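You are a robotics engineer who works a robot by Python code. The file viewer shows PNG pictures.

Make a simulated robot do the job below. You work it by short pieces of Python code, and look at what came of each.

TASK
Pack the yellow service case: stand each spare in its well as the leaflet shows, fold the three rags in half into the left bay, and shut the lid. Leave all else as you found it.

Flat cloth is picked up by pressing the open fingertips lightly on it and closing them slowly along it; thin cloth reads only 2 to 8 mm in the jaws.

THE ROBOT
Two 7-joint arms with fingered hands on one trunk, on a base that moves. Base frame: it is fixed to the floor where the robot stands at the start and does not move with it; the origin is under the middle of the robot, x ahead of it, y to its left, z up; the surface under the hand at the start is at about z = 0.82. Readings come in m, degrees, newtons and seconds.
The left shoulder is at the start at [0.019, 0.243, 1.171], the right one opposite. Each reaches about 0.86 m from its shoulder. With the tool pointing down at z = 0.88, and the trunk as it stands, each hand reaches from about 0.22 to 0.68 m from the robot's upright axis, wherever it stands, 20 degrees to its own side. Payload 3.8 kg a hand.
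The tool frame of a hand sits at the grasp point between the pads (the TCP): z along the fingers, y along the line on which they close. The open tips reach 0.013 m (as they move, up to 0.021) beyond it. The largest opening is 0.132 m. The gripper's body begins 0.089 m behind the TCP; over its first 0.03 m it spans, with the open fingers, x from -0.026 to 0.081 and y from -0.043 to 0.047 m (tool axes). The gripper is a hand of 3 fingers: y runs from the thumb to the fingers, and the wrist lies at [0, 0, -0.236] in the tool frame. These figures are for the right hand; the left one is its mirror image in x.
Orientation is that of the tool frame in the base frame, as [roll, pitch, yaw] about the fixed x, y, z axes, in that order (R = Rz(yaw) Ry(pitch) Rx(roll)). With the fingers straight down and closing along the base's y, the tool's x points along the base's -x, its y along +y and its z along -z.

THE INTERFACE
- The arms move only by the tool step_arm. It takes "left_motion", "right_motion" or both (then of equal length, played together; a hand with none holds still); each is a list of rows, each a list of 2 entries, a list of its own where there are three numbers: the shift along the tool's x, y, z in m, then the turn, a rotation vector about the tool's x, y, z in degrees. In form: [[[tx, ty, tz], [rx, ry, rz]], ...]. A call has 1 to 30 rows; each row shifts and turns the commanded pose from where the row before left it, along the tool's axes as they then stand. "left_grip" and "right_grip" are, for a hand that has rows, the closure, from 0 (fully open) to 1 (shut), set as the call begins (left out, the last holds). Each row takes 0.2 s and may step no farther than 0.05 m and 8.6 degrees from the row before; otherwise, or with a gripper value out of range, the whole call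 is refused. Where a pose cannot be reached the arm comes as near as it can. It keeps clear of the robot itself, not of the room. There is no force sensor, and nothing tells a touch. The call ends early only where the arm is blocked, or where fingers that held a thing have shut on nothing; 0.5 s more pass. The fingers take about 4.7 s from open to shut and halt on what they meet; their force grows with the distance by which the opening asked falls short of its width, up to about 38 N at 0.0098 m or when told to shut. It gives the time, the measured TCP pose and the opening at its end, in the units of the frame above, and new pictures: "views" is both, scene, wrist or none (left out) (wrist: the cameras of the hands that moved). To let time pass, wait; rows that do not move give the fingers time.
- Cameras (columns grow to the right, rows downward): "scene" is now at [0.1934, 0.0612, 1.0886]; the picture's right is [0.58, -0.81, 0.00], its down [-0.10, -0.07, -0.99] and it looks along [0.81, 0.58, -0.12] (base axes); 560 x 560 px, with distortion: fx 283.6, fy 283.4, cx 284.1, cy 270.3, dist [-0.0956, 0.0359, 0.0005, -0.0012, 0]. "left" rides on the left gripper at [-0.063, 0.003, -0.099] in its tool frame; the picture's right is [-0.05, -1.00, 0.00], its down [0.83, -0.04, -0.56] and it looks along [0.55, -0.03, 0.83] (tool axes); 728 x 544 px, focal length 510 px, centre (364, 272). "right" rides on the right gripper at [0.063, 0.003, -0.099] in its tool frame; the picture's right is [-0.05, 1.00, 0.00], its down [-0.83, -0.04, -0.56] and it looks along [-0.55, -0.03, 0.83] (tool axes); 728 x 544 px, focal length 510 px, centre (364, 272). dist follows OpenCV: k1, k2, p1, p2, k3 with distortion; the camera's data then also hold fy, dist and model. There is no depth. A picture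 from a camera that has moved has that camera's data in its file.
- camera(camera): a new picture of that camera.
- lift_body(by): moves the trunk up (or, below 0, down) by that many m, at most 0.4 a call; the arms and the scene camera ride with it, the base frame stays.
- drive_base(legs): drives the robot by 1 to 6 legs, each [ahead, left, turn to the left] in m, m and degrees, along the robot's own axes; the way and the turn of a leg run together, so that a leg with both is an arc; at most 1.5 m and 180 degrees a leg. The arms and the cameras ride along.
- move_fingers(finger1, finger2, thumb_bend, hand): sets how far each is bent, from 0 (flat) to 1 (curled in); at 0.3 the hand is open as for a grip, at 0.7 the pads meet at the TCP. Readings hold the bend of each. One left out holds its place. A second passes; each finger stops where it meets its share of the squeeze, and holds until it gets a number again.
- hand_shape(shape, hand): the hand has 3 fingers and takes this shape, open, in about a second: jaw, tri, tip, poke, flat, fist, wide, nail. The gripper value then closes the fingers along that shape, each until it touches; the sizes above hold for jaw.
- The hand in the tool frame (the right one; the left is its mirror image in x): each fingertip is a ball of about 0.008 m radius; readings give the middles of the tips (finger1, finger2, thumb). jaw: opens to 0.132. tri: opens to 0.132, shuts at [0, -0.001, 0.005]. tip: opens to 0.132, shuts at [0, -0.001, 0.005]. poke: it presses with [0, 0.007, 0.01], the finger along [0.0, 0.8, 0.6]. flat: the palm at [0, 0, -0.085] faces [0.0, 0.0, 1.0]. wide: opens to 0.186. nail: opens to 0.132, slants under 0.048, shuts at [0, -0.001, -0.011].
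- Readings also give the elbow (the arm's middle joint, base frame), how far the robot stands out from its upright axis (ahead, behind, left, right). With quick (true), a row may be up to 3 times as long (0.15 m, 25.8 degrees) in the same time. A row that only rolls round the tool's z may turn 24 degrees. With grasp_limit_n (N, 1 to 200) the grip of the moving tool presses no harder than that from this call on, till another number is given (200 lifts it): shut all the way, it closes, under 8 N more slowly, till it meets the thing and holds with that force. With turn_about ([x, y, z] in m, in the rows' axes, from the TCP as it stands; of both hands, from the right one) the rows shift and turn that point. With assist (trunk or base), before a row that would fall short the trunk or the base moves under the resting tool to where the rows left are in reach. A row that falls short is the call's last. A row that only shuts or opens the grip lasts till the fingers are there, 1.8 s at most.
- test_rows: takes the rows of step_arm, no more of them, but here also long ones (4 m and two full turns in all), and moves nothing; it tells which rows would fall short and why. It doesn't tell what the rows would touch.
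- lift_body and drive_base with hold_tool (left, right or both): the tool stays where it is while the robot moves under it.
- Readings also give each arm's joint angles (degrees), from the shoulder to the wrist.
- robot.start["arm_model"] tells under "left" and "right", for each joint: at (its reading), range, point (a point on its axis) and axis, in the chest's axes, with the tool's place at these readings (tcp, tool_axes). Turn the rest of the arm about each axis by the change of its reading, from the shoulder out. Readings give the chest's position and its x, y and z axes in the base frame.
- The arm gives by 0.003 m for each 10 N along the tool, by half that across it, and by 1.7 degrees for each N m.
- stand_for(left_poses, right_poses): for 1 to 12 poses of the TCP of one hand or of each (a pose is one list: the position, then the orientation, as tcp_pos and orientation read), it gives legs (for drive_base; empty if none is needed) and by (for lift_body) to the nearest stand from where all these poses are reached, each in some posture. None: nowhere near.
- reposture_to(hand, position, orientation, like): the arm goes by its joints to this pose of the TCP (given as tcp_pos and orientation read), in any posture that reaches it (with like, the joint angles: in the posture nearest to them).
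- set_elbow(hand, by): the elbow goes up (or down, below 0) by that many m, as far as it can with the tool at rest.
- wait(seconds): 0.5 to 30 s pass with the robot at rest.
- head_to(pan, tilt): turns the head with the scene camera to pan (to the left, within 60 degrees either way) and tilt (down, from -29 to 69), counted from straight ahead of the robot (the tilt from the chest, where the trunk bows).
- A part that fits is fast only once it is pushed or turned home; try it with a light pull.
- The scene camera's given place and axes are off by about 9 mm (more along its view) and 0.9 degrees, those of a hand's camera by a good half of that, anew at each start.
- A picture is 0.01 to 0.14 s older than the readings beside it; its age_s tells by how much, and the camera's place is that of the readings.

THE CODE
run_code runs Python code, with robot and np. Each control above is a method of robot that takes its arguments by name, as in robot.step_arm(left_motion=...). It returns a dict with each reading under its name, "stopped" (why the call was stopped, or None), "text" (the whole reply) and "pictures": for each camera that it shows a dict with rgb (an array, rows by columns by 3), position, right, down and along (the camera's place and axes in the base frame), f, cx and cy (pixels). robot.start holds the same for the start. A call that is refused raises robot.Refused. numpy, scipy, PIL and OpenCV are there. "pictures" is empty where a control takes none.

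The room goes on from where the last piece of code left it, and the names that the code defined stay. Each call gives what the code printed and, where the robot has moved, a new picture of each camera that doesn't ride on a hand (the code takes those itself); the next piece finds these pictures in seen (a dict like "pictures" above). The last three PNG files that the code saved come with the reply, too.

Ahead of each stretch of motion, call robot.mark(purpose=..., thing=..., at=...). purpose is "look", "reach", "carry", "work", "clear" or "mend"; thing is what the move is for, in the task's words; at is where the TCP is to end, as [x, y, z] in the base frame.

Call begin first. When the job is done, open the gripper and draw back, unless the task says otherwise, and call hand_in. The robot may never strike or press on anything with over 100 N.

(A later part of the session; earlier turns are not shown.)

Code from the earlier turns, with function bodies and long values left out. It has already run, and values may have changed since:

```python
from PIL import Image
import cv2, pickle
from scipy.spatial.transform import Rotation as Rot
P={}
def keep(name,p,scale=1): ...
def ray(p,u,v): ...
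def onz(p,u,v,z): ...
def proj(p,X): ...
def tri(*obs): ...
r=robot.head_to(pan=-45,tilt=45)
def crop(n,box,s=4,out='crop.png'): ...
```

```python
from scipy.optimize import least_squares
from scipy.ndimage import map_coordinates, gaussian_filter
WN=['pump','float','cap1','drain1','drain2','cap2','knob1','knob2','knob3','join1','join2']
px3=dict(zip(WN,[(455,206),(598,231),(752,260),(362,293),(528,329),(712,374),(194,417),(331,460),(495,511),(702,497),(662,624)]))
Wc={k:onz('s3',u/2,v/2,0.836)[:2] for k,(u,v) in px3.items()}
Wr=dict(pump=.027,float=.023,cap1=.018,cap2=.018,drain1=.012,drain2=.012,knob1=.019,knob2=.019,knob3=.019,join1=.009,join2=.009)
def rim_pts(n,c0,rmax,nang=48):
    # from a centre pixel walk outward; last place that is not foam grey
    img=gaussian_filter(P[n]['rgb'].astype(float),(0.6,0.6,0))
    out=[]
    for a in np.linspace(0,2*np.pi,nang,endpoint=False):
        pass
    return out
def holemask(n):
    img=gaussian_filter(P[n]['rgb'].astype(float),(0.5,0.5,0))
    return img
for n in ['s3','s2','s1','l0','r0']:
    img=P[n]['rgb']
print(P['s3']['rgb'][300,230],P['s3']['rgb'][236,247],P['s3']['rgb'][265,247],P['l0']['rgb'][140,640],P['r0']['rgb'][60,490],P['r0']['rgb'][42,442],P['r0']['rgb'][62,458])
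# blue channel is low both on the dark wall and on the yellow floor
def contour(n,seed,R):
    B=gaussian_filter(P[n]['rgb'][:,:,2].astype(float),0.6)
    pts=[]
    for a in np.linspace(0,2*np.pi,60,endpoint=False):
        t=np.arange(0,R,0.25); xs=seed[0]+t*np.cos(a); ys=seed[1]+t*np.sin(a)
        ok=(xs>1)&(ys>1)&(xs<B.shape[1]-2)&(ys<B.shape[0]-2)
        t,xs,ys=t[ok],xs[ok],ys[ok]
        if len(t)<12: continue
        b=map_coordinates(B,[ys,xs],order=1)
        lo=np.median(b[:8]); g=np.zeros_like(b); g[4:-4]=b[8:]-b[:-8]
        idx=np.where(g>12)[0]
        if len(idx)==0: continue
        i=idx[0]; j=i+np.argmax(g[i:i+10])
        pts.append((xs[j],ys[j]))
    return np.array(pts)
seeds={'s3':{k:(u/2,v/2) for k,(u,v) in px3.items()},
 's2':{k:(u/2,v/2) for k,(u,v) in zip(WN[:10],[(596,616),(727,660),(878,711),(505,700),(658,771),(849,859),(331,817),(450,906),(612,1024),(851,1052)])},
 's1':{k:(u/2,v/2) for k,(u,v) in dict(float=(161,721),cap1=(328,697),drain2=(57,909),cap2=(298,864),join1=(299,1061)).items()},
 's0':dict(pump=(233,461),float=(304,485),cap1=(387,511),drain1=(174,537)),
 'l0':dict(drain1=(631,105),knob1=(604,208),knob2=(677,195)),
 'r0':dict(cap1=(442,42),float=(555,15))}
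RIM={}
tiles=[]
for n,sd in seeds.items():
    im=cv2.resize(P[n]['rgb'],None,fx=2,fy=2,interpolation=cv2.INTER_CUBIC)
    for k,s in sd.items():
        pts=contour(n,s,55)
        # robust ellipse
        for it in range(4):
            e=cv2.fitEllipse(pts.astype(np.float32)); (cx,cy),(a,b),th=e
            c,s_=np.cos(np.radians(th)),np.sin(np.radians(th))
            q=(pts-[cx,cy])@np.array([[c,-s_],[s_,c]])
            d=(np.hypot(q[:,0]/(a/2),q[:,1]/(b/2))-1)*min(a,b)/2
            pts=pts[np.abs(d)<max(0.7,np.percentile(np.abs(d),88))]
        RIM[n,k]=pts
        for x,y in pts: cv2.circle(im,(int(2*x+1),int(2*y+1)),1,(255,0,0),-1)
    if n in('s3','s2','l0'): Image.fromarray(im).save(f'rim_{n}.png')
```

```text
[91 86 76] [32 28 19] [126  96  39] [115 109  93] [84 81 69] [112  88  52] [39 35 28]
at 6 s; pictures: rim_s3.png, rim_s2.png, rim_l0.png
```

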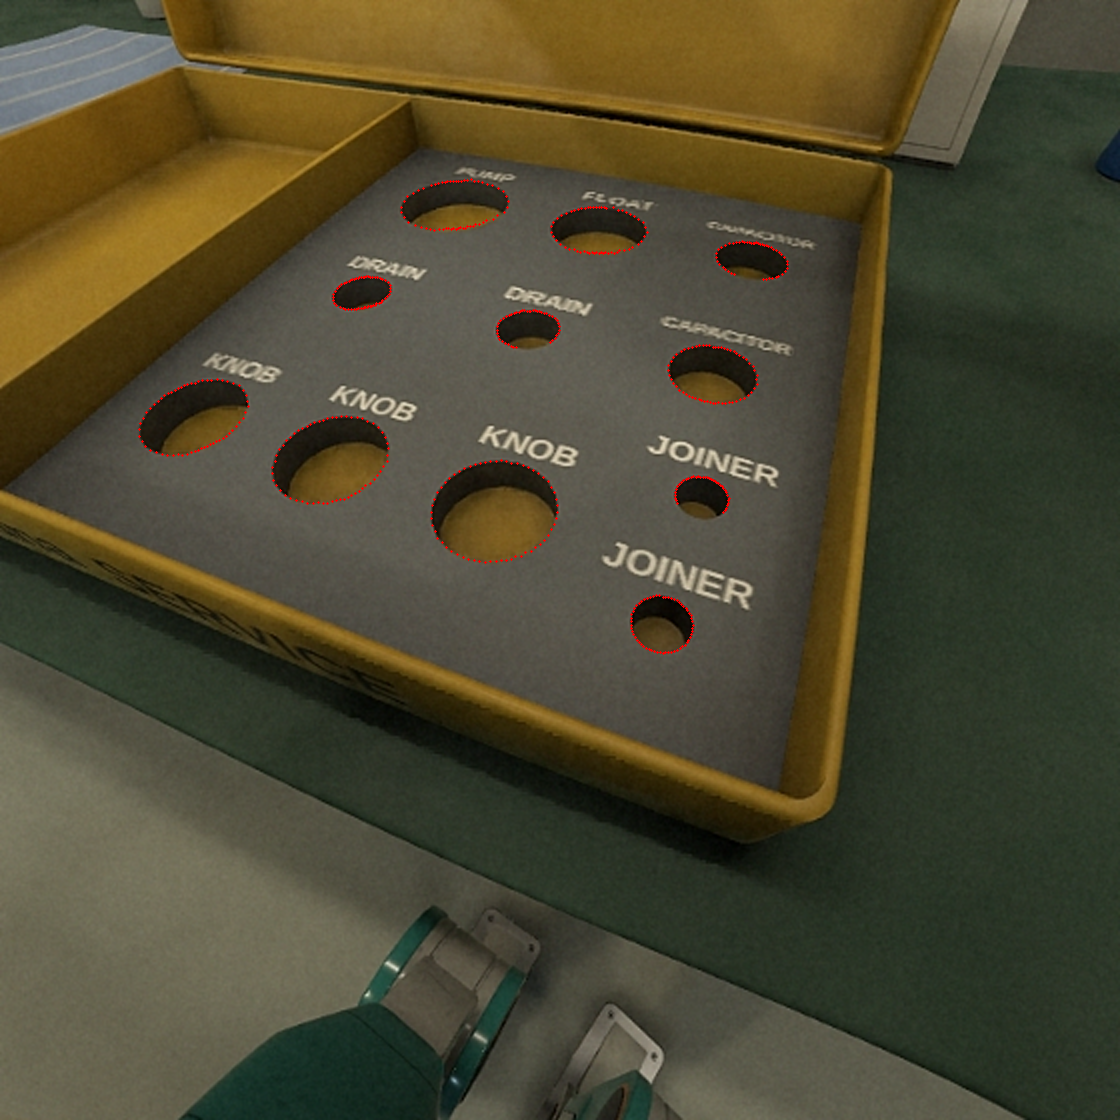

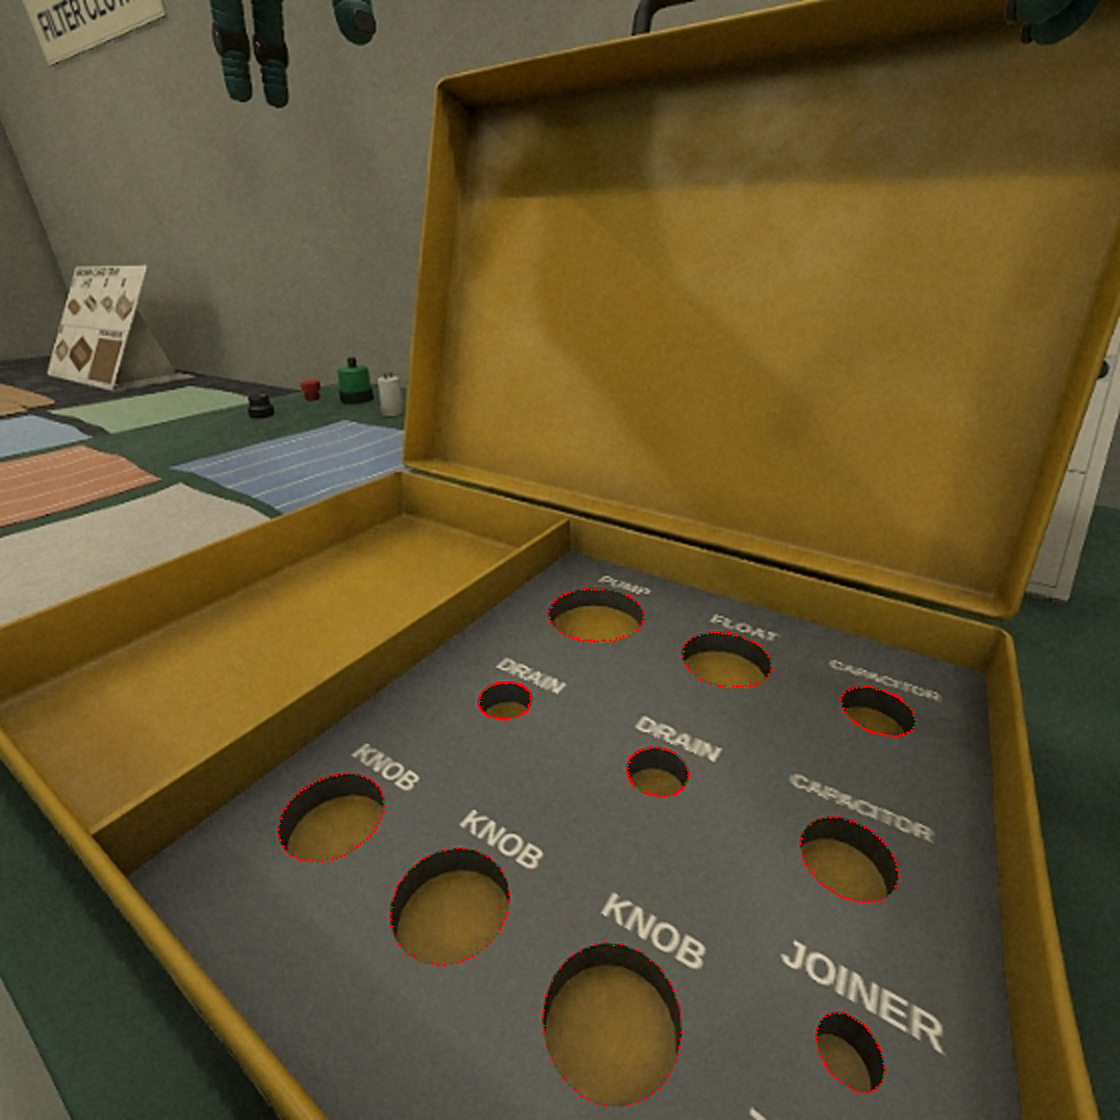

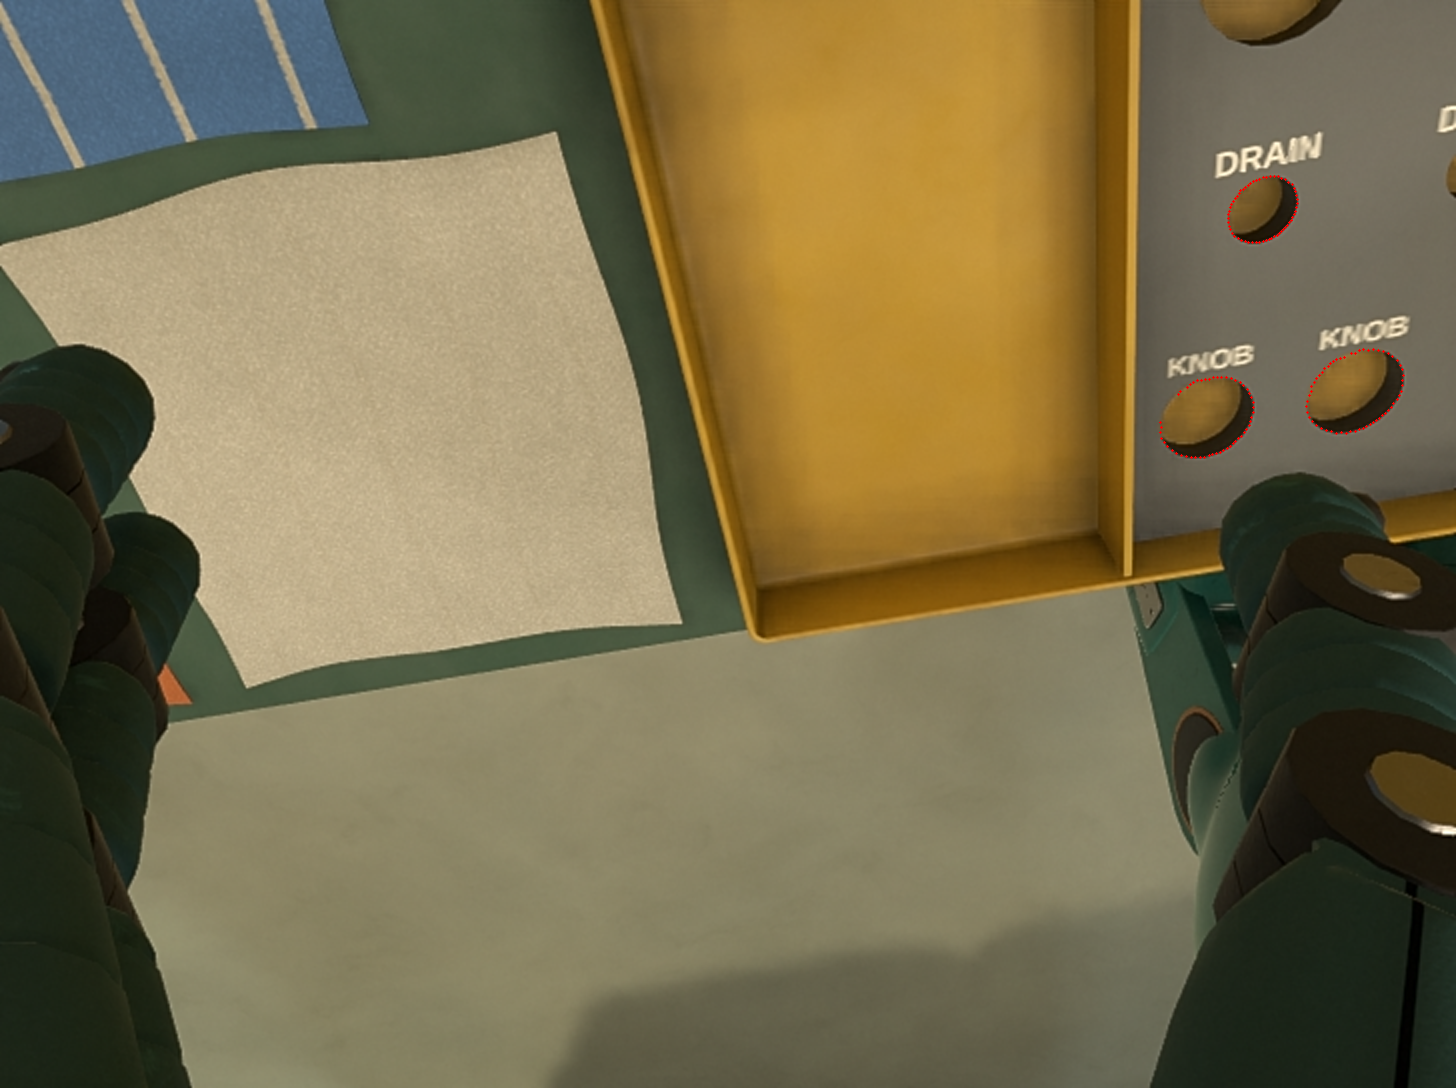

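```python
CAL={'s':np.zeros(6),'l':np.zeros(6),'r':np.zeros(6)}
def corr(p,c):
    Rm=np.c_[p['right'],p['down'],p['along']]
    U,_,Vt=np.linalg.svd(Rm); Rm=U@Vt
    R2=Rm@Rot.from_rotvec(c[3:]).as_matrix()
    q=dict(p); q['position']=p['position']+Rm@c[:3]; q['right'],q['down'],q['along']=R2.T
    return q
def normxy(p,pts):
    pts=np.asarray(pts,float).reshape(-1,2)
    if 'dist' in p:
        K=np.array([[p['f'],0,p['cx']],[0,p['fy'],p['cy']],[0,0,1]])
        return cv2.undistortPointsIter(pts.reshape(-1,1,2),K,np.array(p['dist']),None,None,(3,100,1e-9)).reshape(-1,2)
    return (pts-[p['cx'],p['cy']])/p['f']
def back(q,xy,z):
    d=q['along']+xy[:,:1]*q['right']+xy[:,1:]*q['down']
    return q['position']+d*((z-q['position'][2])/d[:,2])[:,None]
types=['pump','float','cap','drain','knob','join']
ty=lambda k:k.rstrip('123')
TIES=[[('s1',426/2,578/2),('s2',1008/2,628/2),('r0',401,162),('s3',889/2,167/2),('s0',443,451)],
      [('s1',708/2,483/2),('r0',183,326),('s4',111/2,306/2)],
      [('s1',692/2,431/2),('s4',116/2,260/2),('r0',223,506)],
      [('s1',498/2,527/2),('s3',958/2,167/2),('r0',379.5,305),('s0',470,416),('s2',1069/2,601/2)],
      [('s2',569/2,521/2),('s3',410/2,100/2),('s0',220,400)],
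      [('s2',349/2,421/2),('s3',90/2,26/2)],
      [('s2',92/2,832/2),('l0',564,287)]]
NX={k:normxy(P[k[0]],v) for k,v in RIM.items()}
def resid(x):
    W=x[:22].reshape(11,2); rr=x[22:28]; z0=x[28]; C={'s':x[29:35],'l':x[35:41],'r':x[41:47]}; T=x[47:].reshape(-1,3)
    Q={n:corr(P[n],C[n[0]]) for n in ['s0','s1','s2','s3','s4','l0','r0']}
    out=[]
    for (n,k),xy in NX.items():
        X=back(Q[n],xy,z0)[:,:2]
        out.append((np.linalg.norm(X-W[WN.index(k)],axis=1)-rr[types.index(ty(k))])/0.0005/3)
    for t,obs in zip(T,TIES):
        for n,u,v in obs: out.append((proj(Q[n],t)[0]-[u,v])/1.5)
    out.append(C['s']/np.r_[[.006]*3,[.01]*3]); out.append(C['l']/np.r_[[.004]*3,[.007]*3]);out.append(C['r']/np.r_[[.004]*3,[.007]*3])
    return np.concatenate(out)
x0=np.r_[np.array([Wc[k] for k in WN]).ravel(),[.027,.023,.018,.012,.019,.009],.836,np.zeros(18),np.array([tri(*o)[0] for o in TIES]).ravel()]
s=least_squares(resid,x0,x_scale=0.01,loss='soft_l1'); x=s.x
print(s.cost,len(s.fun)); cov=np.linalg.inv(s.jac.T@s.jac); sd=np.sqrt(np.diag(cov))
for k,w in zip(WN,x[:22].reshape(11,2)): print(k,w)
print('r',x[22:28],'z0',x[28],sd[28]); print(x[29:47].reshape(3,6)); print(sd[29:47].reshape(3,6)); print(x[47:].reshape(-1,3))
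W=dict(zip(WN,x[:22].reshape(11,2).copy())); WR=dict(zip(types,x[22:28])); ZF=x[28]
CAL={'s':x[29:35].copy(),'l':x[35:41].copy(),'r':x[41:47].copy()}
def cam(n): return corr(P[n],CAL[n[0]])
def oz(n,u,v,z): return onz(cam(n),u,v,z)
def tr(*obs):
    A=np.zeros((3,3));b=np.zeros(3);R=[]
    for n,u,v in obs:
        o,d=ray(cam(n),u,v);M=np.eye(3)-np.outer(d,d);A+=M;b+=M@o;R.append((o,M))
    X=np.linalg.solve(A,b)
    return X.round(4),[round(float(np.linalg.norm(M@(X-o))),4) for o,M in R]
print('lid top right',tr(('s0',447,171),('s1',368/2,2/2)),'lid top left',tr(('s0',162,192),('s2',440/2,80/2)))
print('leaflet top right',tr(('s0',463,241),('s1',233,103)))
```

```text
44.5816384093095 2050
pump [0.3907 0.2796]
float [0.4105 0.2008]
cap1 [0.4291 0.1261]
drain1 [0.3045 0.2576]
drain2 [0.3242 0.1789]
cap2 [0.343  0.1042]
knob1 [0.2143 0.2519]
knob2 [0.2294 0.1915]
knob3 [0.2445 0.1313]
join1 [0.286  0.0797]
join2 [0.24  0.068]
r [0.0284 0.0237 0.0169 0.0129 0.0198 0.0086] z0 0.8454736116508482 0.002433753112058697
[[-0.006   0.0062  0.0146  0.0211 -0.0095 -0.0081]
 [ 0.0068  0.0001 -0.0027  0.0029 -0.0018  0.0097]
 [ 0.0031 -0.002  -0.0105  0.0037 -0.0006  0.0076]]
[[0.0003 0.0004 0.0012 0.0008 0.001  0.0005]
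 [0.0054 0.003  0.0038 0.0053 0.0051 0.0047]
 [0.0025 0.0033 0.002  0.0065 0.0053 0.0057]]
[[ 0.5015  0.0921  0.8723]
 [ 0.6359 -0.0998  0.8785]
 [ 0.9917 -0.1559  0.8219]
 [ 0.6636  0.0708  0.8279]
 [ 0.4333  0.347   0.8711]
 [ 0.5007  0.8811  0.8278]
 [ 0.147   0.2769  0.8705]]
lid top right (array([0.6131, 0.1194, 1.1718]), [0.0018, 0.0018]) lid top left (array([0.4586, 0.5111, 1.1612]), [0.0006, 0.0006])
leaflet top right (array([0.816 , 0.1077, 1.086 ]), [0.0002, 0.0002])
at 6 s; pictures: none, as the robot has not moved
```

```python
from scipy.spatial.transform import Slerp
YAW=14.1
Rb=Rot.from_euler('z',YAW,degrees=True).as_matrix()
def B(u,v,z): return Rb@np.array([u,v,z],float)
def UB(X): return (Rb.T@np.asarray(X,float).T).T
ST={'last':robot.start}
def upd(r):
    if 'left_tcp_pos' in r: ST['last']=r
    return r
def pose(h,r=None):
    r=r or ST['last']
    return np.array(r[h+'_tcp_pos'],float),Rot.from_euler('xyz',r[h+'_orientation'],degrees=True).as_matrix()
def eul(R): return Rot.from_matrix(R).as_euler('xyz',degrees=True)
def rows_from(p0,R0,poses):
    rows=[]
    for p,R in poses:
        rows.append([(R0.T@(p-p0)).tolist(),Rot.from_matrix(R0.T@R).as_rotvec(degrees=True).tolist()]); p0,R0=p,R
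    return rows
def interp(p0,R0,way,ds=0.04,da=7.5,blend=0.03,n=None,ease=True):
    # dense path through the waypoints, corners rounded, resampled into rows
    pts=[p0]+[np.asarray(w[0],float) for w in way]; Rs=[R0]+[w[1] for w in way]
    D=[];Q=[]
    for i in range(len(pts)-1):
        L=np.linalg.norm(pts[i+1]-pts[i]); A=np.degrees(Rot.from_matrix(Rs[i].T@Rs[i+1]).magnitude())
        m=max(2,int(np.ceil(max(L/ds,A/da)*20))); t=np.arange(m)/m
        D.append(pts[i]+t[:,None]*(pts[i+1]-pts[i])); Q.append(Slerp([0,1],Rot.from_matrix([Rs[i],Rs[i+1]]))(t).as_quat())
    D=np.vstack(D+[pts[-1][None]]); Q=np.vstack(Q+[Rot.from_matrix(Rs[-1]).as_quat()[None]])
    for i in range(1,len(Q)):
        if Q[i]@Q[i-1]<0: Q[i]*=-1
    w=int(blend/ds*20)
    if len(way)>1 and w>0:
        D2=D.copy();Q2=Q.copy()
        for i in range(len(D)):
            k=min(w,i,len(D)-1-i); D2[i]=D[i-k:i+k+1].mean(0); Q2[i]=Q[i-k:i+k+1].mean(0)
        D,Q=D2,Q2/np.linalg.norm(Q2,axis=1)[:,None]
    RR=Rot.from_quat(Q)
    c=np.r_[0,np.cumsum(np.maximum(np.linalg.norm(np.diff(D,axis=0),axis=1)/ds,np.degrees((RR[:-1].inv()*RR[1:]).magnitude())/da)+1e-9)]
    m=max(1,int(np.ceil(c[-1]+(1.0 if ease else 0)-1e-3)))
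    if n is not None: m=max(m,n)
    wts=np.ones(m)
    if ease and m>=3: wts[0]=wts[-1]=0.5
    sgrid=np.cumsum(wts)/wts.sum()*c[-1]; sgrid[-1]=c[-1]
    sl=Slerp(c,RR)
    return [(np.array([np.interp(s_,c,D[:,j]) for j in range(3)]),sl(min(s_,c[-1])).as_matrix()) for s_ in sgrid]
def show(r,hs=('left','right')):
    print('t',r['time_s'],'stopped',r['stopped'],'base',r['robot x, y, heading'])
    for h in hs:
        p,R=pose(h,r); print(' ',h,'uvz',UB(p),'z_t',UB(R[:,2]).round(3),'x_t',UB(R[:,0]).round(3),'w',r[h+'_grip_width'],'q',r[h+'_joint angles'],'elb',UB(r[h+'_elbow']).round(3))
def go(left=None,right=None,lg=None,rg=None,views='none',ds=0.04,da=7.5,blend=0.03,n=None,ease=True,test=False,start=None,**kw):
    ways={h:w for h,w in (('left',left),('right',right)) if w is not None}
    st={h:(start[h] if start and h in start else pose(h)) for h in ways}
    paths={h:interp(*st[h],w,ds,da,blend,n,ease) for h,w in ways.items()}
    m=max(len(v) for v in paths.values())
    paths={h:interp(*st[h],w,ds,da,blend,m,ease) for h,w in ways.items()}
    rows={h:rows_from(*st[h],paths[h]) for h in ways}
    if test:
        r=robot.test_rows(**{h+'_motion':rows[h][:30] for h in rows},**kw); print(m,'rows;',r['text'][:900]); return r
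    for i in range(0,m,30):
        a={h+'_motion':rows[h][i:i+30] for h in rows}
        if lg is not None and 'left' in rows: a['left_grip']=lg
        if rg is not None and 'right' in rows: a['right_grip']=rg
        r=upd(robot.step_arm(**a,views=views if i+30>=m else 'none',**kw))
        if r['stopped']: print(r['text'][:600]); break
    show(r,tuple(ways)); return r
# arm model
AM=robot.start['arm_model']
def fk(h,q,chest=None):
    m=AM[h]; T=np.eye(4); pts=[]
    for i in range(7):
        a=np.array(m['axis'][i]);a=a/np.linalg.norm(a); p=np.array(m['point'][i])
        pts.append(T[:3,:3]@p+T[:3,3])
        Ri=Rot.from_rotvec(a*np.radians(q[i]-m['at'][i])).as_matrix(); Ti=np.eye(4);Ti[:3,:3]=Ri;Ti[:3,3]=p-Ri@p; T=T@Ti
    pos=T[:3,:3]@np.array(m['tcp'])+T[:3,3]; R=T[:3,:3]@np.array(m['tool_axes']).T
    cp,cR=chest if chest is not None else chest_now()
    return cp+cR@pos,cR@R,(cR@np.array(pts).T).T+cp
def chest_now():
    r=ST['last']; return np.array(r['chest position']),np.array(r['chest axes']).T
for h in ['left','right']:
    p,R,pts=fk(h,robot.start[h+'_joint angles']); print(p,eul(R)); print(pts)
def lookpose(h,C,T,roll):
    # tool pose whose camera sits at C and looks at T
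    sg=1 if h=='right' else -1
    Rc=np.c_[[-0.05,sg*1.0,0],[-0.83*sg,-0.04,-0.56],[-0.55*sg,-0.03,0.83]]; U,_,Vt=np.linalg.svd(Rc); Rc=U@Vt
    a=(T-C)/np.linalg.norm(T-C); d=np.array([0,0,1.])-a*a[2]; d/=np.linalg.norm(d); rr=np.cross(d,a)
    Rw=np.c_[rr,d,a]@Rot.from_euler('z',roll,degrees=True).as_matrix(); R=Rw@Rc.T
    return C-R@np.array([0.063*sg,0.003,-0.099]),R
for roll in [-60,-45,-30,0,30,45,60]:
    p,R=lookpose('right',B(0.58,-0.22,1.17),B(0.73,0.04,0.95),roll)
    wr=p-0.236*R[:,2]
    print(roll,UB(p),UB(R[:,2]),'fing',UB(p+0.08*R[:,1]),'thumb',UB(p-0.08*R[:,1]),np.linalg.norm(wr-[0.019,-0.243,1.171]).round(3), np.degrees(Rot.from_matrix(pose('right')[1].T@R).magnitude()).round())
print(UB(pose('right')[0]),UB(pose('left')[0]))
```

```text
[0.3424 0.477  1.1454] [-179.7174   -0.475  -179.8299]
[[0.0124 0.1738 1.1711]
 [0.0195 0.2424 1.171 ]
 [0.0198 0.3246 1.2219]
 [0.0496 0.5138 1.345 ]
 [0.1466 0.519  1.3676]
 [0.3443 0.4781 1.3818]
 [0.3439 0.4779 1.3268]]
[0.4326 0.0669 1.1171] [179.7828  -0.2587 179.637 ]
[[ 0.0124 -0.174   1.1711]
 [ 0.0351 -0.2341  1.1963]
 [ 0.1259 -0.2368  1.2294]
 [ 0.3383 -0.2137  1.3079]
 [ 0.3871 -0.1293  1.329 ]
 [ 0.4337  0.0661  1.3536]
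 [ 0.4335  0.0662  1.2985]]
-60 [ 0.6287 -0.1399  1.0994] [ 0.6689  0.1975 -0.7166] fing [ 0.5747 -0.1592  1.0436] thumb [ 0.6827 -0.1205  1.1551] 0.524 128.0
-45 [ 0.6281 -0.1399  1.099 ] [ 0.5582  0.183  -0.8093] fing [ 0.5629 -0.1445  1.0529] thumb [ 0.6934 -0.1352  1.145 ] 0.553 115.0
-30 [ 0.6275 -0.1398  1.0987] [ 0.4323  0.1956 -0.8803] fing [ 0.5554 -0.1295  1.0656] thumb [ 0.6996 -0.15    1.1318] 0.585 103.0
0 [ 0.6263 -0.1392  1.0985] [ 0.1696  0.2968 -0.9398] fing [ 0.5552 -0.1026  1.0973] thumb [ 0.6974 -0.1758  1.0998] 0.645 80.0
30 [ 0.6253 -0.1383  1.0989] [-0.0488  0.4741 -0.8791] fing [ 0.574  -0.0855  1.1302] thumb [ 0.6766 -0.1911  1.0676] 0.691 61.0
45 [ 0.625  -0.1378  1.0993] [-0.1222  0.5769 -0.8076] fing [ 0.5892 -0.0823  1.1444] thumb [ 0.6609 -0.1933  1.0542] 0.706 56.0
60 [ 0.6249 -0.1373  1.0998] [-0.1643  0.68   -0.7146] fing [ 0.6069 -0.083   1.1556] thumb [ 0.6429 -0.1917  1.0439] 0.713 54.0
[ 0.4362 -0.0402  1.1172] [0.4482 0.3794 1.1458]
at 6 s; pictures: none, as the robot has not moved
```

```python
p,R=lookpose('right',B(0.55,-0.24,1.17),B(0.73,0.04,0.95),-15)
p0,R0=pose('right')
Rm=Slerp([0,1],Rot.from_matrix([R0,R]))(0.55).as_matrix()
way=[(B(0.47,-0.15,1.11),Rm),(p,R)]
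t=go(right=way,test=True)
print(UB(p))
```

```text
13 rows; every row is in reach
right fingertips at the last pose, as now bent (base frame): [[0.553, -0.008, 1.078], [0.554, 0.014, 1.086], [0.697, -0.016, 1.117]]
[ 0.6025 -0.1591  1.1031]
at 6 s; pictures: scene
```

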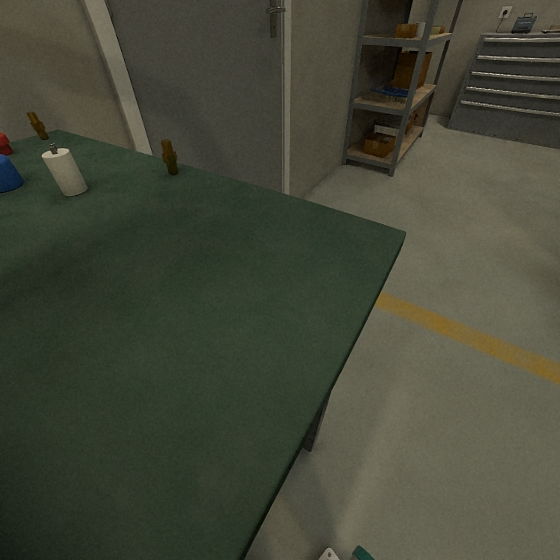

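```python
robot.mark(purpose='look',thing='leaflet',at=p.tolist())
r=go(right=way)
def snap(c,name,rot=False,scale=1):
    r=robot.camera(camera=c); p=r['pictures'][c]; P[name]=p
    p['state']=ST['last']
    im=Image.fromarray(p['rgb'])
    if rot: im=im.rotate(180)
    if scale!=1: im=im.resize((int(im.width*scale),int(im.height*scale)),Image.LANCZOS)
    im.save(name+'.png'); return p
_=snap('right','r1',rot=True,scale=2)
```

```text
t 9.3 stopped None base [-0.0011, 0.0002, -0.0]
  right uvz [ 0.6032 -0.1593  1.1039] z_t [ 0.333  0.254 -0.908] x_t [-0.263 -0.9   -0.349] w 0.1318 q [104.1, 36.0, -63.8, 62.1, 93.5, -79.0, -125.9] elb [ 0.271 -0.362  1.246]
at 9 s; pictures: scene, r1.png
```

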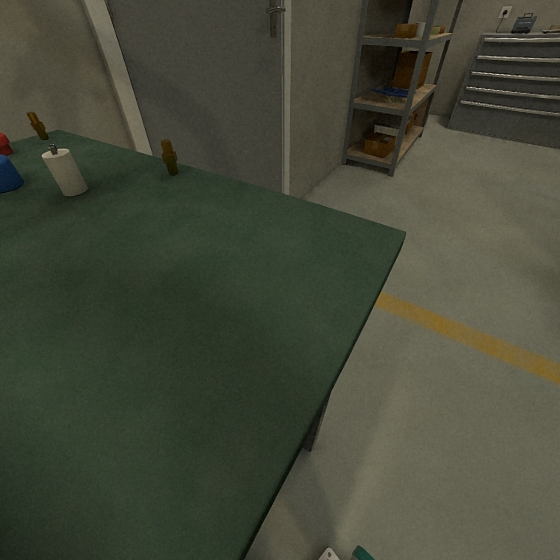

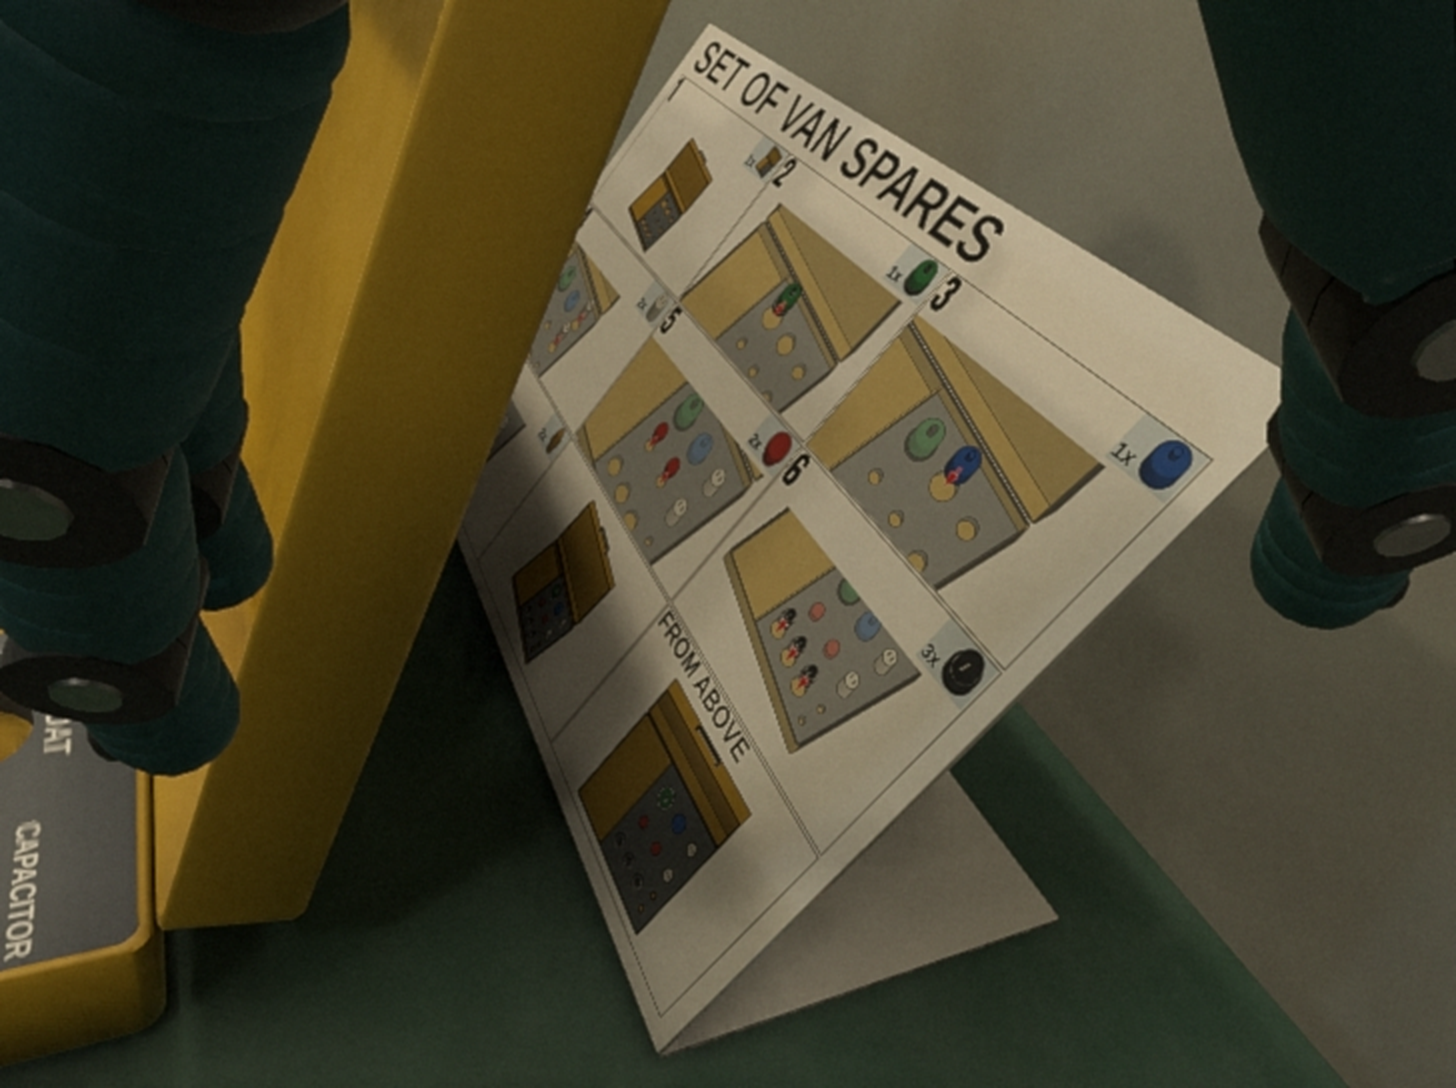

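```python
img=np.ascontiguousarray(P['r1']['rgb'][::-1,::-1])
src=np.array([[683,79],[1212,459],[661,1017],[553,741],[669,601],[803,447],[679,298],[1003,670],[820,857]])/2
dst=np.array([[0,0],[3,0],[3,3],[2,3],[2,2],[2,1],[1,1],[3,1],[3,2]])*[460,320]+[30,100]
H,_=cv2.findHomography(src.astype(np.float32),dst.astype(np.float32))
out=cv2.warpPerspective(img,H,(1440,1100),flags=cv2.INTER_CUBIC)
Image.fromarray(np.clip(out*1.5,0,255).astype(np.uint8)).save('leaf.png')
f=lambda u,v:(727-u/2,543-v/2)
print('leaflet br',UB(tr(('r1',*f(660,1053)),('s1',249,263.5),('r0',379.5,305))[0]))
print('lid corner back',UB(oz('r1',*f(303,917),0.862)))
```

```text
leaflet br [ 0.6688 -0.0933  0.8219]
lid corner back [ 0.5606 -0.032   0.862 ]
at 9 s; pictures: leaf.png
```

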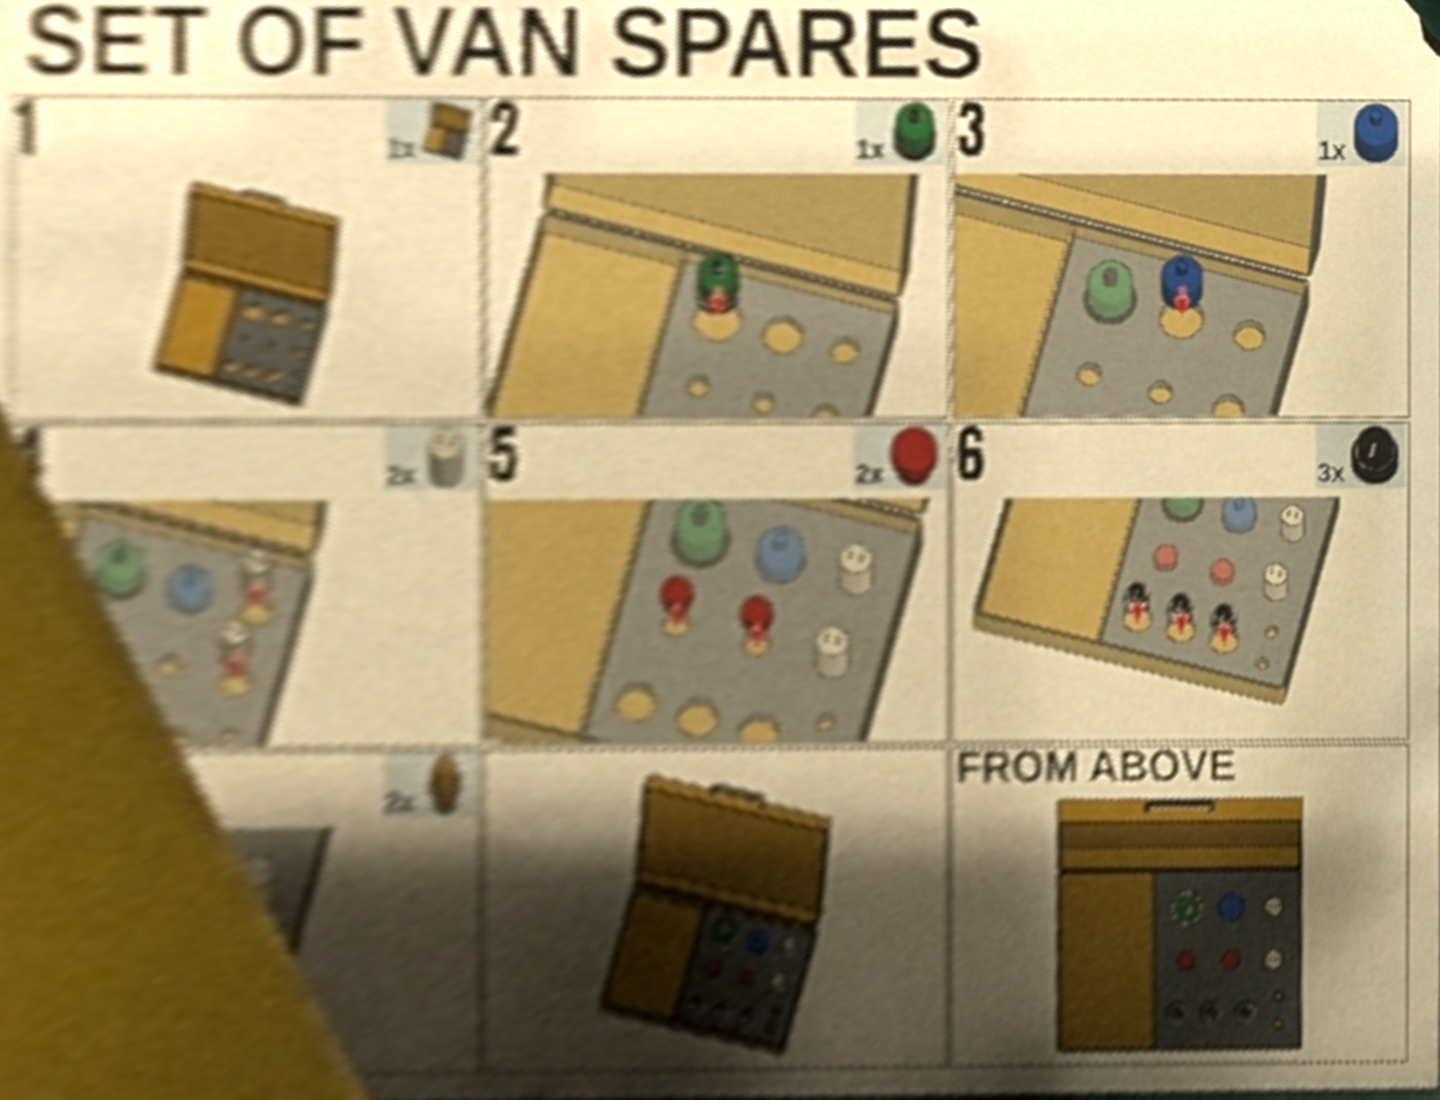

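```python
ZT=0.825
print('float nipple top',[UB(a) if i==0 else a for i,a in enumerate(tr(('s1',612/2,445/2),('r0',280.5,400.5)))])
print('drain top',[UB(a) if i==0 else a for i,a in enumerate(tr(('s1',620/2,426/2),('r0',289,478)))])
print('j1 top',[UB(a) if i==0 else a for i,a in enumerate(tr(('s1',674/2,404/2),('r0',233,514),('s4',62/2,225/2)))])
print('j2 top',[UB(a) if i==0 else a for i,a in enumerate(tr(('s1',894/2,521/2),('s4',331/2,281/2)))])
for nm,u,v in [('j2',346,346),('cap',151,383),('j1',88,277),('corner',811,465),('edge',660,780),('edge',480,1117)]: print(nm,UB(oz('s4',u/2,v/2,ZT)))
for nm,u,v in [('edge',0,643),('edge',990,1118)]: print(nm,UB(oz('s3',u/2,v/2,ZT)))
for nm,u,v in [('knob',261,413),('drain',311,398),('pump',356,398),('cap',391,412)]: print(nm,UB(oz('s2',u/2,v/2,ZT)))
for k in WN: print(k,UB(np.r_[W[k],ZF]))
print('case corners',UB(oz('s3',828/2,812/2,0.871)),UB(oz('s3',891/2,166/2,0.871)),UB(oz('s3',180/2,66/2,0.871)),UB(oz('l0',378,320,0.871)),UB(oz('s3',410/2,100/2,0.871)))
def RT(az,tilt=0,h='right',flip=False):
    # tool pointing down, leaning 'tilt' toward bench azimuth az, camera on the near side
    R=np.diag([-1.,1,-1])
    if (h=='left')!=flip: R=np.diag([1.,-1,-1])
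    return Rb@Rot.from_euler('z',az,degrees=True).as_matrix()@Rot.from_euler('y',-tilt,degrees=True).as_matrix()@R
def PS(p,R): return list(map(float,np.r_[p,eul(R)]))
for tilt in [0,15,25,35]:
    for nm,X in [('float',B(.71,-.21,.86)),('drain',B(.86,-.27,.85)),('j1',B(.88,-.35,.86))]:
        r=robot.stand_for(right_poses=[PS(X,RT(-10,tilt))]); print(tilt,nm,r['text'][:200])
```

```text
float nipple top [array([ 0.7039, -0.2072,  0.8794]), [0.0001, 0.0001]]
drain top [array([ 0.8533, -0.2643,  0.854 ]), [0.001, 0.001]]
j1 top [array([ 0.8733, -0.3428,  0.8728]), [0.0003, 0.0011, 0.0011]]
j2 top [array([ 0.5123, -0.3624,  0.8719]), [0.0003, 0.0003]]
j2 [ 0.511  -0.3598  0.825 ]
cap [ 0.5906 -0.2506  0.825 ]
j1 [ 0.8788 -0.3427  0.825 ]
corner [ 0.1764 -0.3883  0.825 ]
edge [ 0.1742 -0.1869  0.825 ]
edge [ 0.1749 -0.0923  0.825 ]
edge [0.1752 0.2051 0.825 ]
edge [ 0.1728 -0.0903  0.825 ]
knob [0.67  0.908 0.825]
drain [0.7765 0.9292 0.825 ]
pump [0.8157 0.8576 0.825 ]
cap [0.7784 0.7279 0.825 ]
pump [0.4471 0.176  0.8455]
float [0.447  0.0947 0.8455]
cap1 [0.4469 0.0177 0.8455]
drain1 [0.3581 0.1757 0.8455]
drain2 [0.358  0.0945 0.8455]
cap2 [0.358  0.0175 0.8455]
knob1 [0.2692 0.1921 0.8455]
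knob2 [0.2692 0.1298 0.8455]
knob3 [0.2692 0.0677 0.8455]
join1 [0.2968 0.0076 0.8455]
join2 [0.2493 0.0075 0.8455]
case corners [ 0.2088 -0.0344  0.871 ] [ 0.5149 -0.0346  0.871 ] [0.5137 0.4117 0.871 ] [0.2072 0.4054 0.871 ] [0.506  0.2313 0.871 ]
0 float legs: [[0.0, 0.0, 60.0]]
by: -0.1
0 drain legs: [[0.675, -0.375, 0.0], [0.0, 0.0, 60.0]]
by: 0.0
0 j1 legs: [[0.675, -0.45, 0.0], [0.0, 0.0, 30.0]]
by: -0.1
15 float legs: [[0.0, 0.0, 30.0]]
by: -0.1
15 drain legs: [[0.075, 0.0, 0.0], [0.0, 0.0, 60.0]]
by: 0.0
15 j1 legs: [[0.6, -0.45, 0.0], [0.0, 0.0, 30.0]]
by: -0.1
25 float legs: [[0.075, 0.075, 0.0], [0.0, 0.0, 15.0]]
by: 0.0
25 drain legs: [[0.075, 0.0, 0.0], [0.0, 0.0, 60.0]]
by: 0.0
25 j1 legs: [[0.6, -0.45, 0.0], [0.0, 0.0, 30.0]]
by: -0.1
35 float legs: [[0.0, 0.0, 15.0]]
by: -0.1
35 drain legs: [[0.075, 0.0, 0.0], [0.0, 0.0, 60.0]]
by: 0.0
35 j1 legs: [[0.075, 0.0, 0.0], [0.0, 0.0, 60.0]]
by: 0.0
at 9 s; pictures: scene
```

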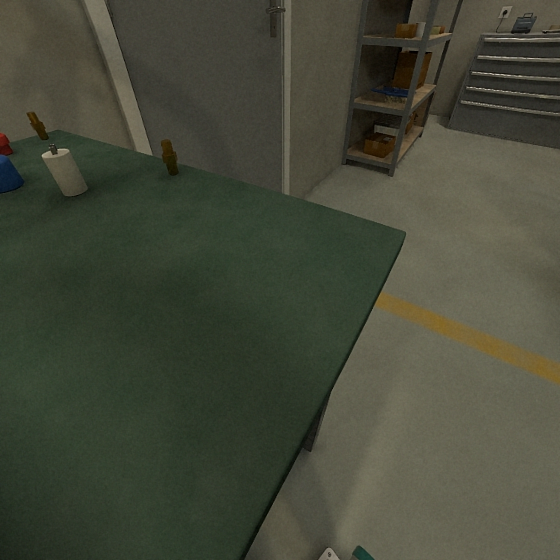

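```python
CH0=(np.array([-0.0062,-0.0003,1.1746]),np.array(robot.start['chest axes']).T)
def chest_at(u,v,hd):
    Rz=Rot.from_euler('z',hd+YAW,degrees=True).as_matrix()
    return B(u,v,0)+Rz@CH0[0],Rz@CH0[1]
def ik(h,p,R,chest,q0=None,wq=0.0005):
    rng=np.array(AM[h]['range']); 
    best=None
    for qi in ([q0] if q0 is not None else [np.array(robot.start[h+'_joint angles'])]):
        qi=np.clip(np.array(qi,float),rng[:,0]+3,rng[:,1]-3)
        def f(q):
            pp,RR,_=fk(h,q,chest); return np.r_[(pp-p)*10,Rot.from_matrix(RR@R.T).as_rotvec()*2,(q-qi)*wq*0.1]
        s=least_squares(f,qi,bounds=(rng[:,0]+2,rng[:,1]-2),x_scale=30)
        pp,RR,pts=fk(h,s.x,chest)
        return s.x,np.linalg.norm(pp-p),np.degrees(Rot.from_matrix(RR@R.T).magnitude()),pts
def rep(h,nm,p,R,ch,q0=None):
    q,e,ea,pts=ik(h,p,R,ch,q0); print(f'{nm:10s} q',q.round(0),'err',round(e,4),round(ea,1),'elb',UB(pts[3]).round(2),'sw',np.linalg.norm(pts[5]-pts[1]).round(3)); return q
ch=chest_at(0.04,0.47,-35)
for flip in (False,True):
    print('flip',flip)
    q=np.array([80,60,50,60,-90,80,60 if not flip else -90.])
    for nm,X,az,tl in [('pump',(.816,.858,.86),15,15),('pumpW',(.447,.176,.865),-45,15),('cap',(.778,.728,.865),10,12),('drain',(.777,.93,.85),20,15),('drainW',(.358,.176,.855),-50,15),('knob',(.67,.908,.845),20,0),('knob1W',(.269,.192,.85),-50,0),('knob3W',(.269,.068,.85),-50,0)]:
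        q=rep('left',nm,B(*X),RT(az,tl,'left',flip),ch,q)
ch=chest_at(0.04,-0.15,35)
q=np.array(ST['last']['right_joint angles'])
for nm,X,az,tl in [('float',(.704,-.207,.86),10,0),('floatW',(.447,.095,.865),30,0),('cap',(.595,-.25,.865),10,0),('capW',(.447,.018,.87),30,0),('drain',(.855,-.265,.85),5,15),('drainW',(.358,.095,.855),45,15),('j1',(.876,-.343,.865),0,20),('j1W',(.297,.008,.87),60,20)]:
    q=rep('right',nm,B(*X),RT(az,tl,'right'),ch,q)
```

```text
flip False
pump       q [  34.   63.   20.   46. -141.   85.  102.] err 0.0 0.0 elb [0.46 0.81 1.06] sw 0.595
pumpW      q [  55.    5.  -28.   90. -160.  110.  128.] err 0.0 0.0 elb [0.38 0.48 0.96] sw 0.481
cap        q [  33.   51.   21.   71. -148.  101.  113.] err 0.0 0.0 elb [0.45 0.77 1.01] sw 0.54
drain      q [  23.   62.   34.   49. -145.   87.  100.] err 0.0 0.0 elb [0.43 0.84 1.04] sw 0.588
drainW     q [  52.    2.  -39.   98. -159.  113.  135.] err 0.0 0.0 elb [0.35 0.48 0.94] sw 0.451
knob       q [  11.   56.   42.   69. -140.  109.  105.] err 0.0 0.0 elb [0.38 0.86 1.01] sw 0.545
knob1W     q [  64.    4.  -52.   93. -131.  113.  158.] err 0.0 0.0 elb [0.38 0.45 0.99] sw 0.468
knob3W     q [  82.  -13.  -49.   50. -130.   97.  143.] err 0.0 0.0 elb [0.32 0.36 1.07] sw 0.587
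flip True
pump       q [  33.   65.   15.   45. -136.   83.  -76.] err 0.0 0.0 elb [0.46 0.81 1.07] sw 0.595
pumpW      q [  57.    7.  -31.   90. -156.  109.  -49.] err 0.0 0.0 elb [0.39 0.49 0.96] sw 0.481
cap        q [  32.   53.   18.   71. -144.  100.  -65.] err 0.0 0.0 elb [0.45 0.78 1.01] sw 0.54
drain      q [  22.   63.   30.   49. -141.   85.  -79.] err 0.0 0.0 elb [0.43 0.84 1.05] sw 0.588
drainW     q [  52.    2.  -39.   98. -159.  113.  -45.] err 0.0 0.0 elb [0.35 0.48 0.94] sw 0.451
knob       q [  11.   56.   42.   69. -140.  109.  -75.] err 0.0 0.0 elb [0.38 0.86 1.01] sw 0.545
knob1W     q [  64.    4.  -52.   93. -131.  113.  -22.] err 0.0 0.0 elb [0.38 0.45 0.99] sw 0.468
knob3W     q [  82.  -13.  -49.   50. -130.   97.  -37.] err 0.0 0.0 elb [0.32 0.36 1.07] sw 0.587
float      q [ 76.  74. -78.  78.  95. -73. -45.] err 0.0 0.0 elb [ 0.51 -0.42  1.18] sw 0.519
floatW     q [ 91.  35. -81.  87.  86. -79. -14.] err 0.0 0.0 elb [ 0.5  -0.19  1.16] sw 0.49
cap        q [ 77.  91. -86. 110.  92. -65. -29.] err 0.0 0.0 elb [ 0.48 -0.5   1.23] sw 0.404
capW       q [ 91.  48. -86. 105.  87. -75.  -9.] err 0.0 0.0 elb [ 0.52 -0.26  1.18] sw 0.425
drain      q [ 75.  65. -79.  42.  96. -61. -65.] err 0.0 0.0 elb [ 0.52 -0.38  1.15] sw 0.6
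drainW     q [ 86.  31. -81. 110.  62. -83.  -1.] err 0.0 0.0 elb [ 0.49 -0.19  1.12] sw 0.404
j1         q [ 66.  71. -63.  44.  86. -60. -66.] err 0.0 0.0 elb [ 0.51 -0.42  1.14] sw 0.597
j1W        q [ 69.  34. -72. 137.  47. -99.  -6.] err 0.0 0.0 elb [ 0.49 -0.24  1.05] sw 0.283
at 9 s; pictures: none, as the robot has not moved
```

```python
def base_now():
    x,y,hd=ST['last']['robot x, y, heading']; return np.array([x,y,0.]),hd
def RF(x,y,z):
    b,hd=base_now(); return b+Rot.from_euler('z',hd,degrees=True).apply([x,y,z])
def RTr(az,tilt=0,h='right',flip=False):
    return RT(az+base_now()[1]-YAW,tilt,h,flip)
wayR=[(B(0.47,-0.25,1.08),RTr(55,8)),(RF(0.30,-0.33,1.03),RTr(-15,0))]
for sg,end in ((1,225),(-1,-135)):
    pl=pose('left')[0]; pe=RF(0.28,0.47,1.06)
    wayL=[(pl+(pe-pl)*t,RTr(180+end*t,0,'left')) for t in (1/3,2/3,1)]
    pth=interp(*pose('left'),wayL,da=8.4); q=np.array(ST['last']['left_joint angles'])
    for pp,RR in pth[::4]+pth[-1:]: q,e,ea,_=ik('left',pp,RR,chest_now(),q)
    print(sg,q.round(),e,ea)
    go(left=wayL,right=wayR,test=True,da=8.4)
```

```text
1 [ 25. 145. -35. 119. -43.  60. 133.] 1.2756549840768982e-07 8.173214133665415e-05
28 rows; every row is in reach
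left fingertips at the last pose, as now bent (base frame): [[0.323, 0.41, 1.055], [0.34, 0.427, 1.055], [0.226, 0.523, 1.055]]
right fingertips at the last pose, as now bent (base frame): [[0.305, -0.255, 1.024], [0.329, -0.261, 1.024], [0.278, -0.402, 1.024]]
-1 [   4.   91.   31.  128.  -80.  113. -170.] 0.043085513717432536 16.64780226828063
18 rows; left hand would fall short: row 15, 16, 17, 18 (row 15: joint 6, 7 at its end (1 is at the shoulder); short by 0.004 m and 6.0 degrees; another posture of the arm reaches the last pose; with assist the robot looks for a place from which the rows are in reach)
left fingertips at the last pose, as now bent (base frame): [[0.323, 0.409, 1.054], [0.34, 0.426, 1.054], [0.226, 0.523, 1.055]]
right fingertips at the last pose, as now bent (base frame): [[0.306, -0.254, 1.024], [0.329, -0.261, 1.024], [0.278, -0.401, 1.024]]
at 9 s; pictures: scene
```

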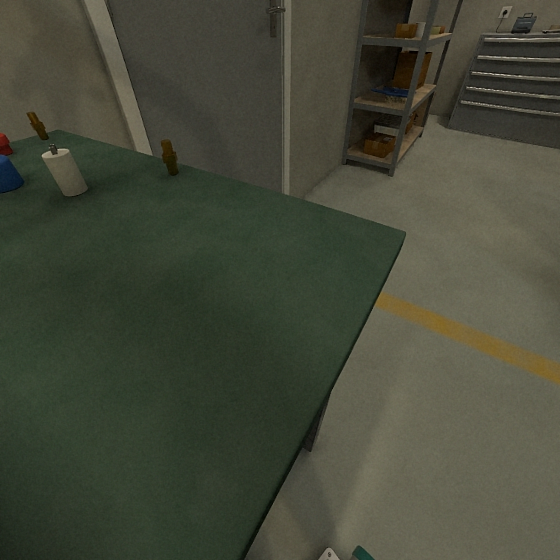

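```python
q=np.array([91,35,81,87,-86,79,14.])
ch=chest_at(0.04,0.47,-35)
for nm,X,az,tl in [('pumpW',(.447,.176,.865),-45,15),('knob3W',(.269,.068,.85),-50,0),('pump',(.816,.858,.86),5,15)]:
    q=rep('left',nm,B(*X),RT(az,tl,'left'),ch,q)
pl=pose('left')[0]; pe=RF(0.27,0.46,1.07)
wayL=[(pl+(pe-pl)*t,RTr(180+205*t,0,'left')) for t in (1/3,2/3,1)]
robot.mark(purpose='reach',thing='pump',at=pe.tolist())
r=go(left=wayL,right=wayR,da=8.4)
print(r['stands out'])
```

```text
pumpW      q [  55.    3.  -27.   90. -162.  111.  126.] err 0.0 0.0 elb [0.37 0.48 0.95] sw 0.481
knob3W     q [  74.  -21.  -30.   49. -156.  104.  134.] err 0.0 0.0 elb [0.28 0.36 1.04] sw 0.588
pump       q [  34.   63.   22.   44. -140.   85.   90.] err 0.0 0.0 elb [0.46 0.81 1.06] sw 0.596
t 14.9 stopped None base [-0.001, 0.0002, -0.0]
  left uvz [0.3736 0.381  1.0701] z_t [ 0.002  0.    -1.   ] x_t [0.982 0.187 0.002] w 0.1318 q [44.2, 136.6, -41.2, 122.2, -53.6, 71.7, 124.3] elb [0.099 0.474 1.383]
  right uvz [ 0.2084 -0.3922  1.0283] z_t [-0.001  0.009 -1.   ] x_t [-0.872  0.489  0.005] w 0.1318 q [90.2, 106.3, -70.0, 135.7, 108.7, -84.2, -24.6] elb [-0.048 -0.546  1.284]
[0.35, 0.28, 0.56, 0.62]
at 15 s; pictures: scene
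```

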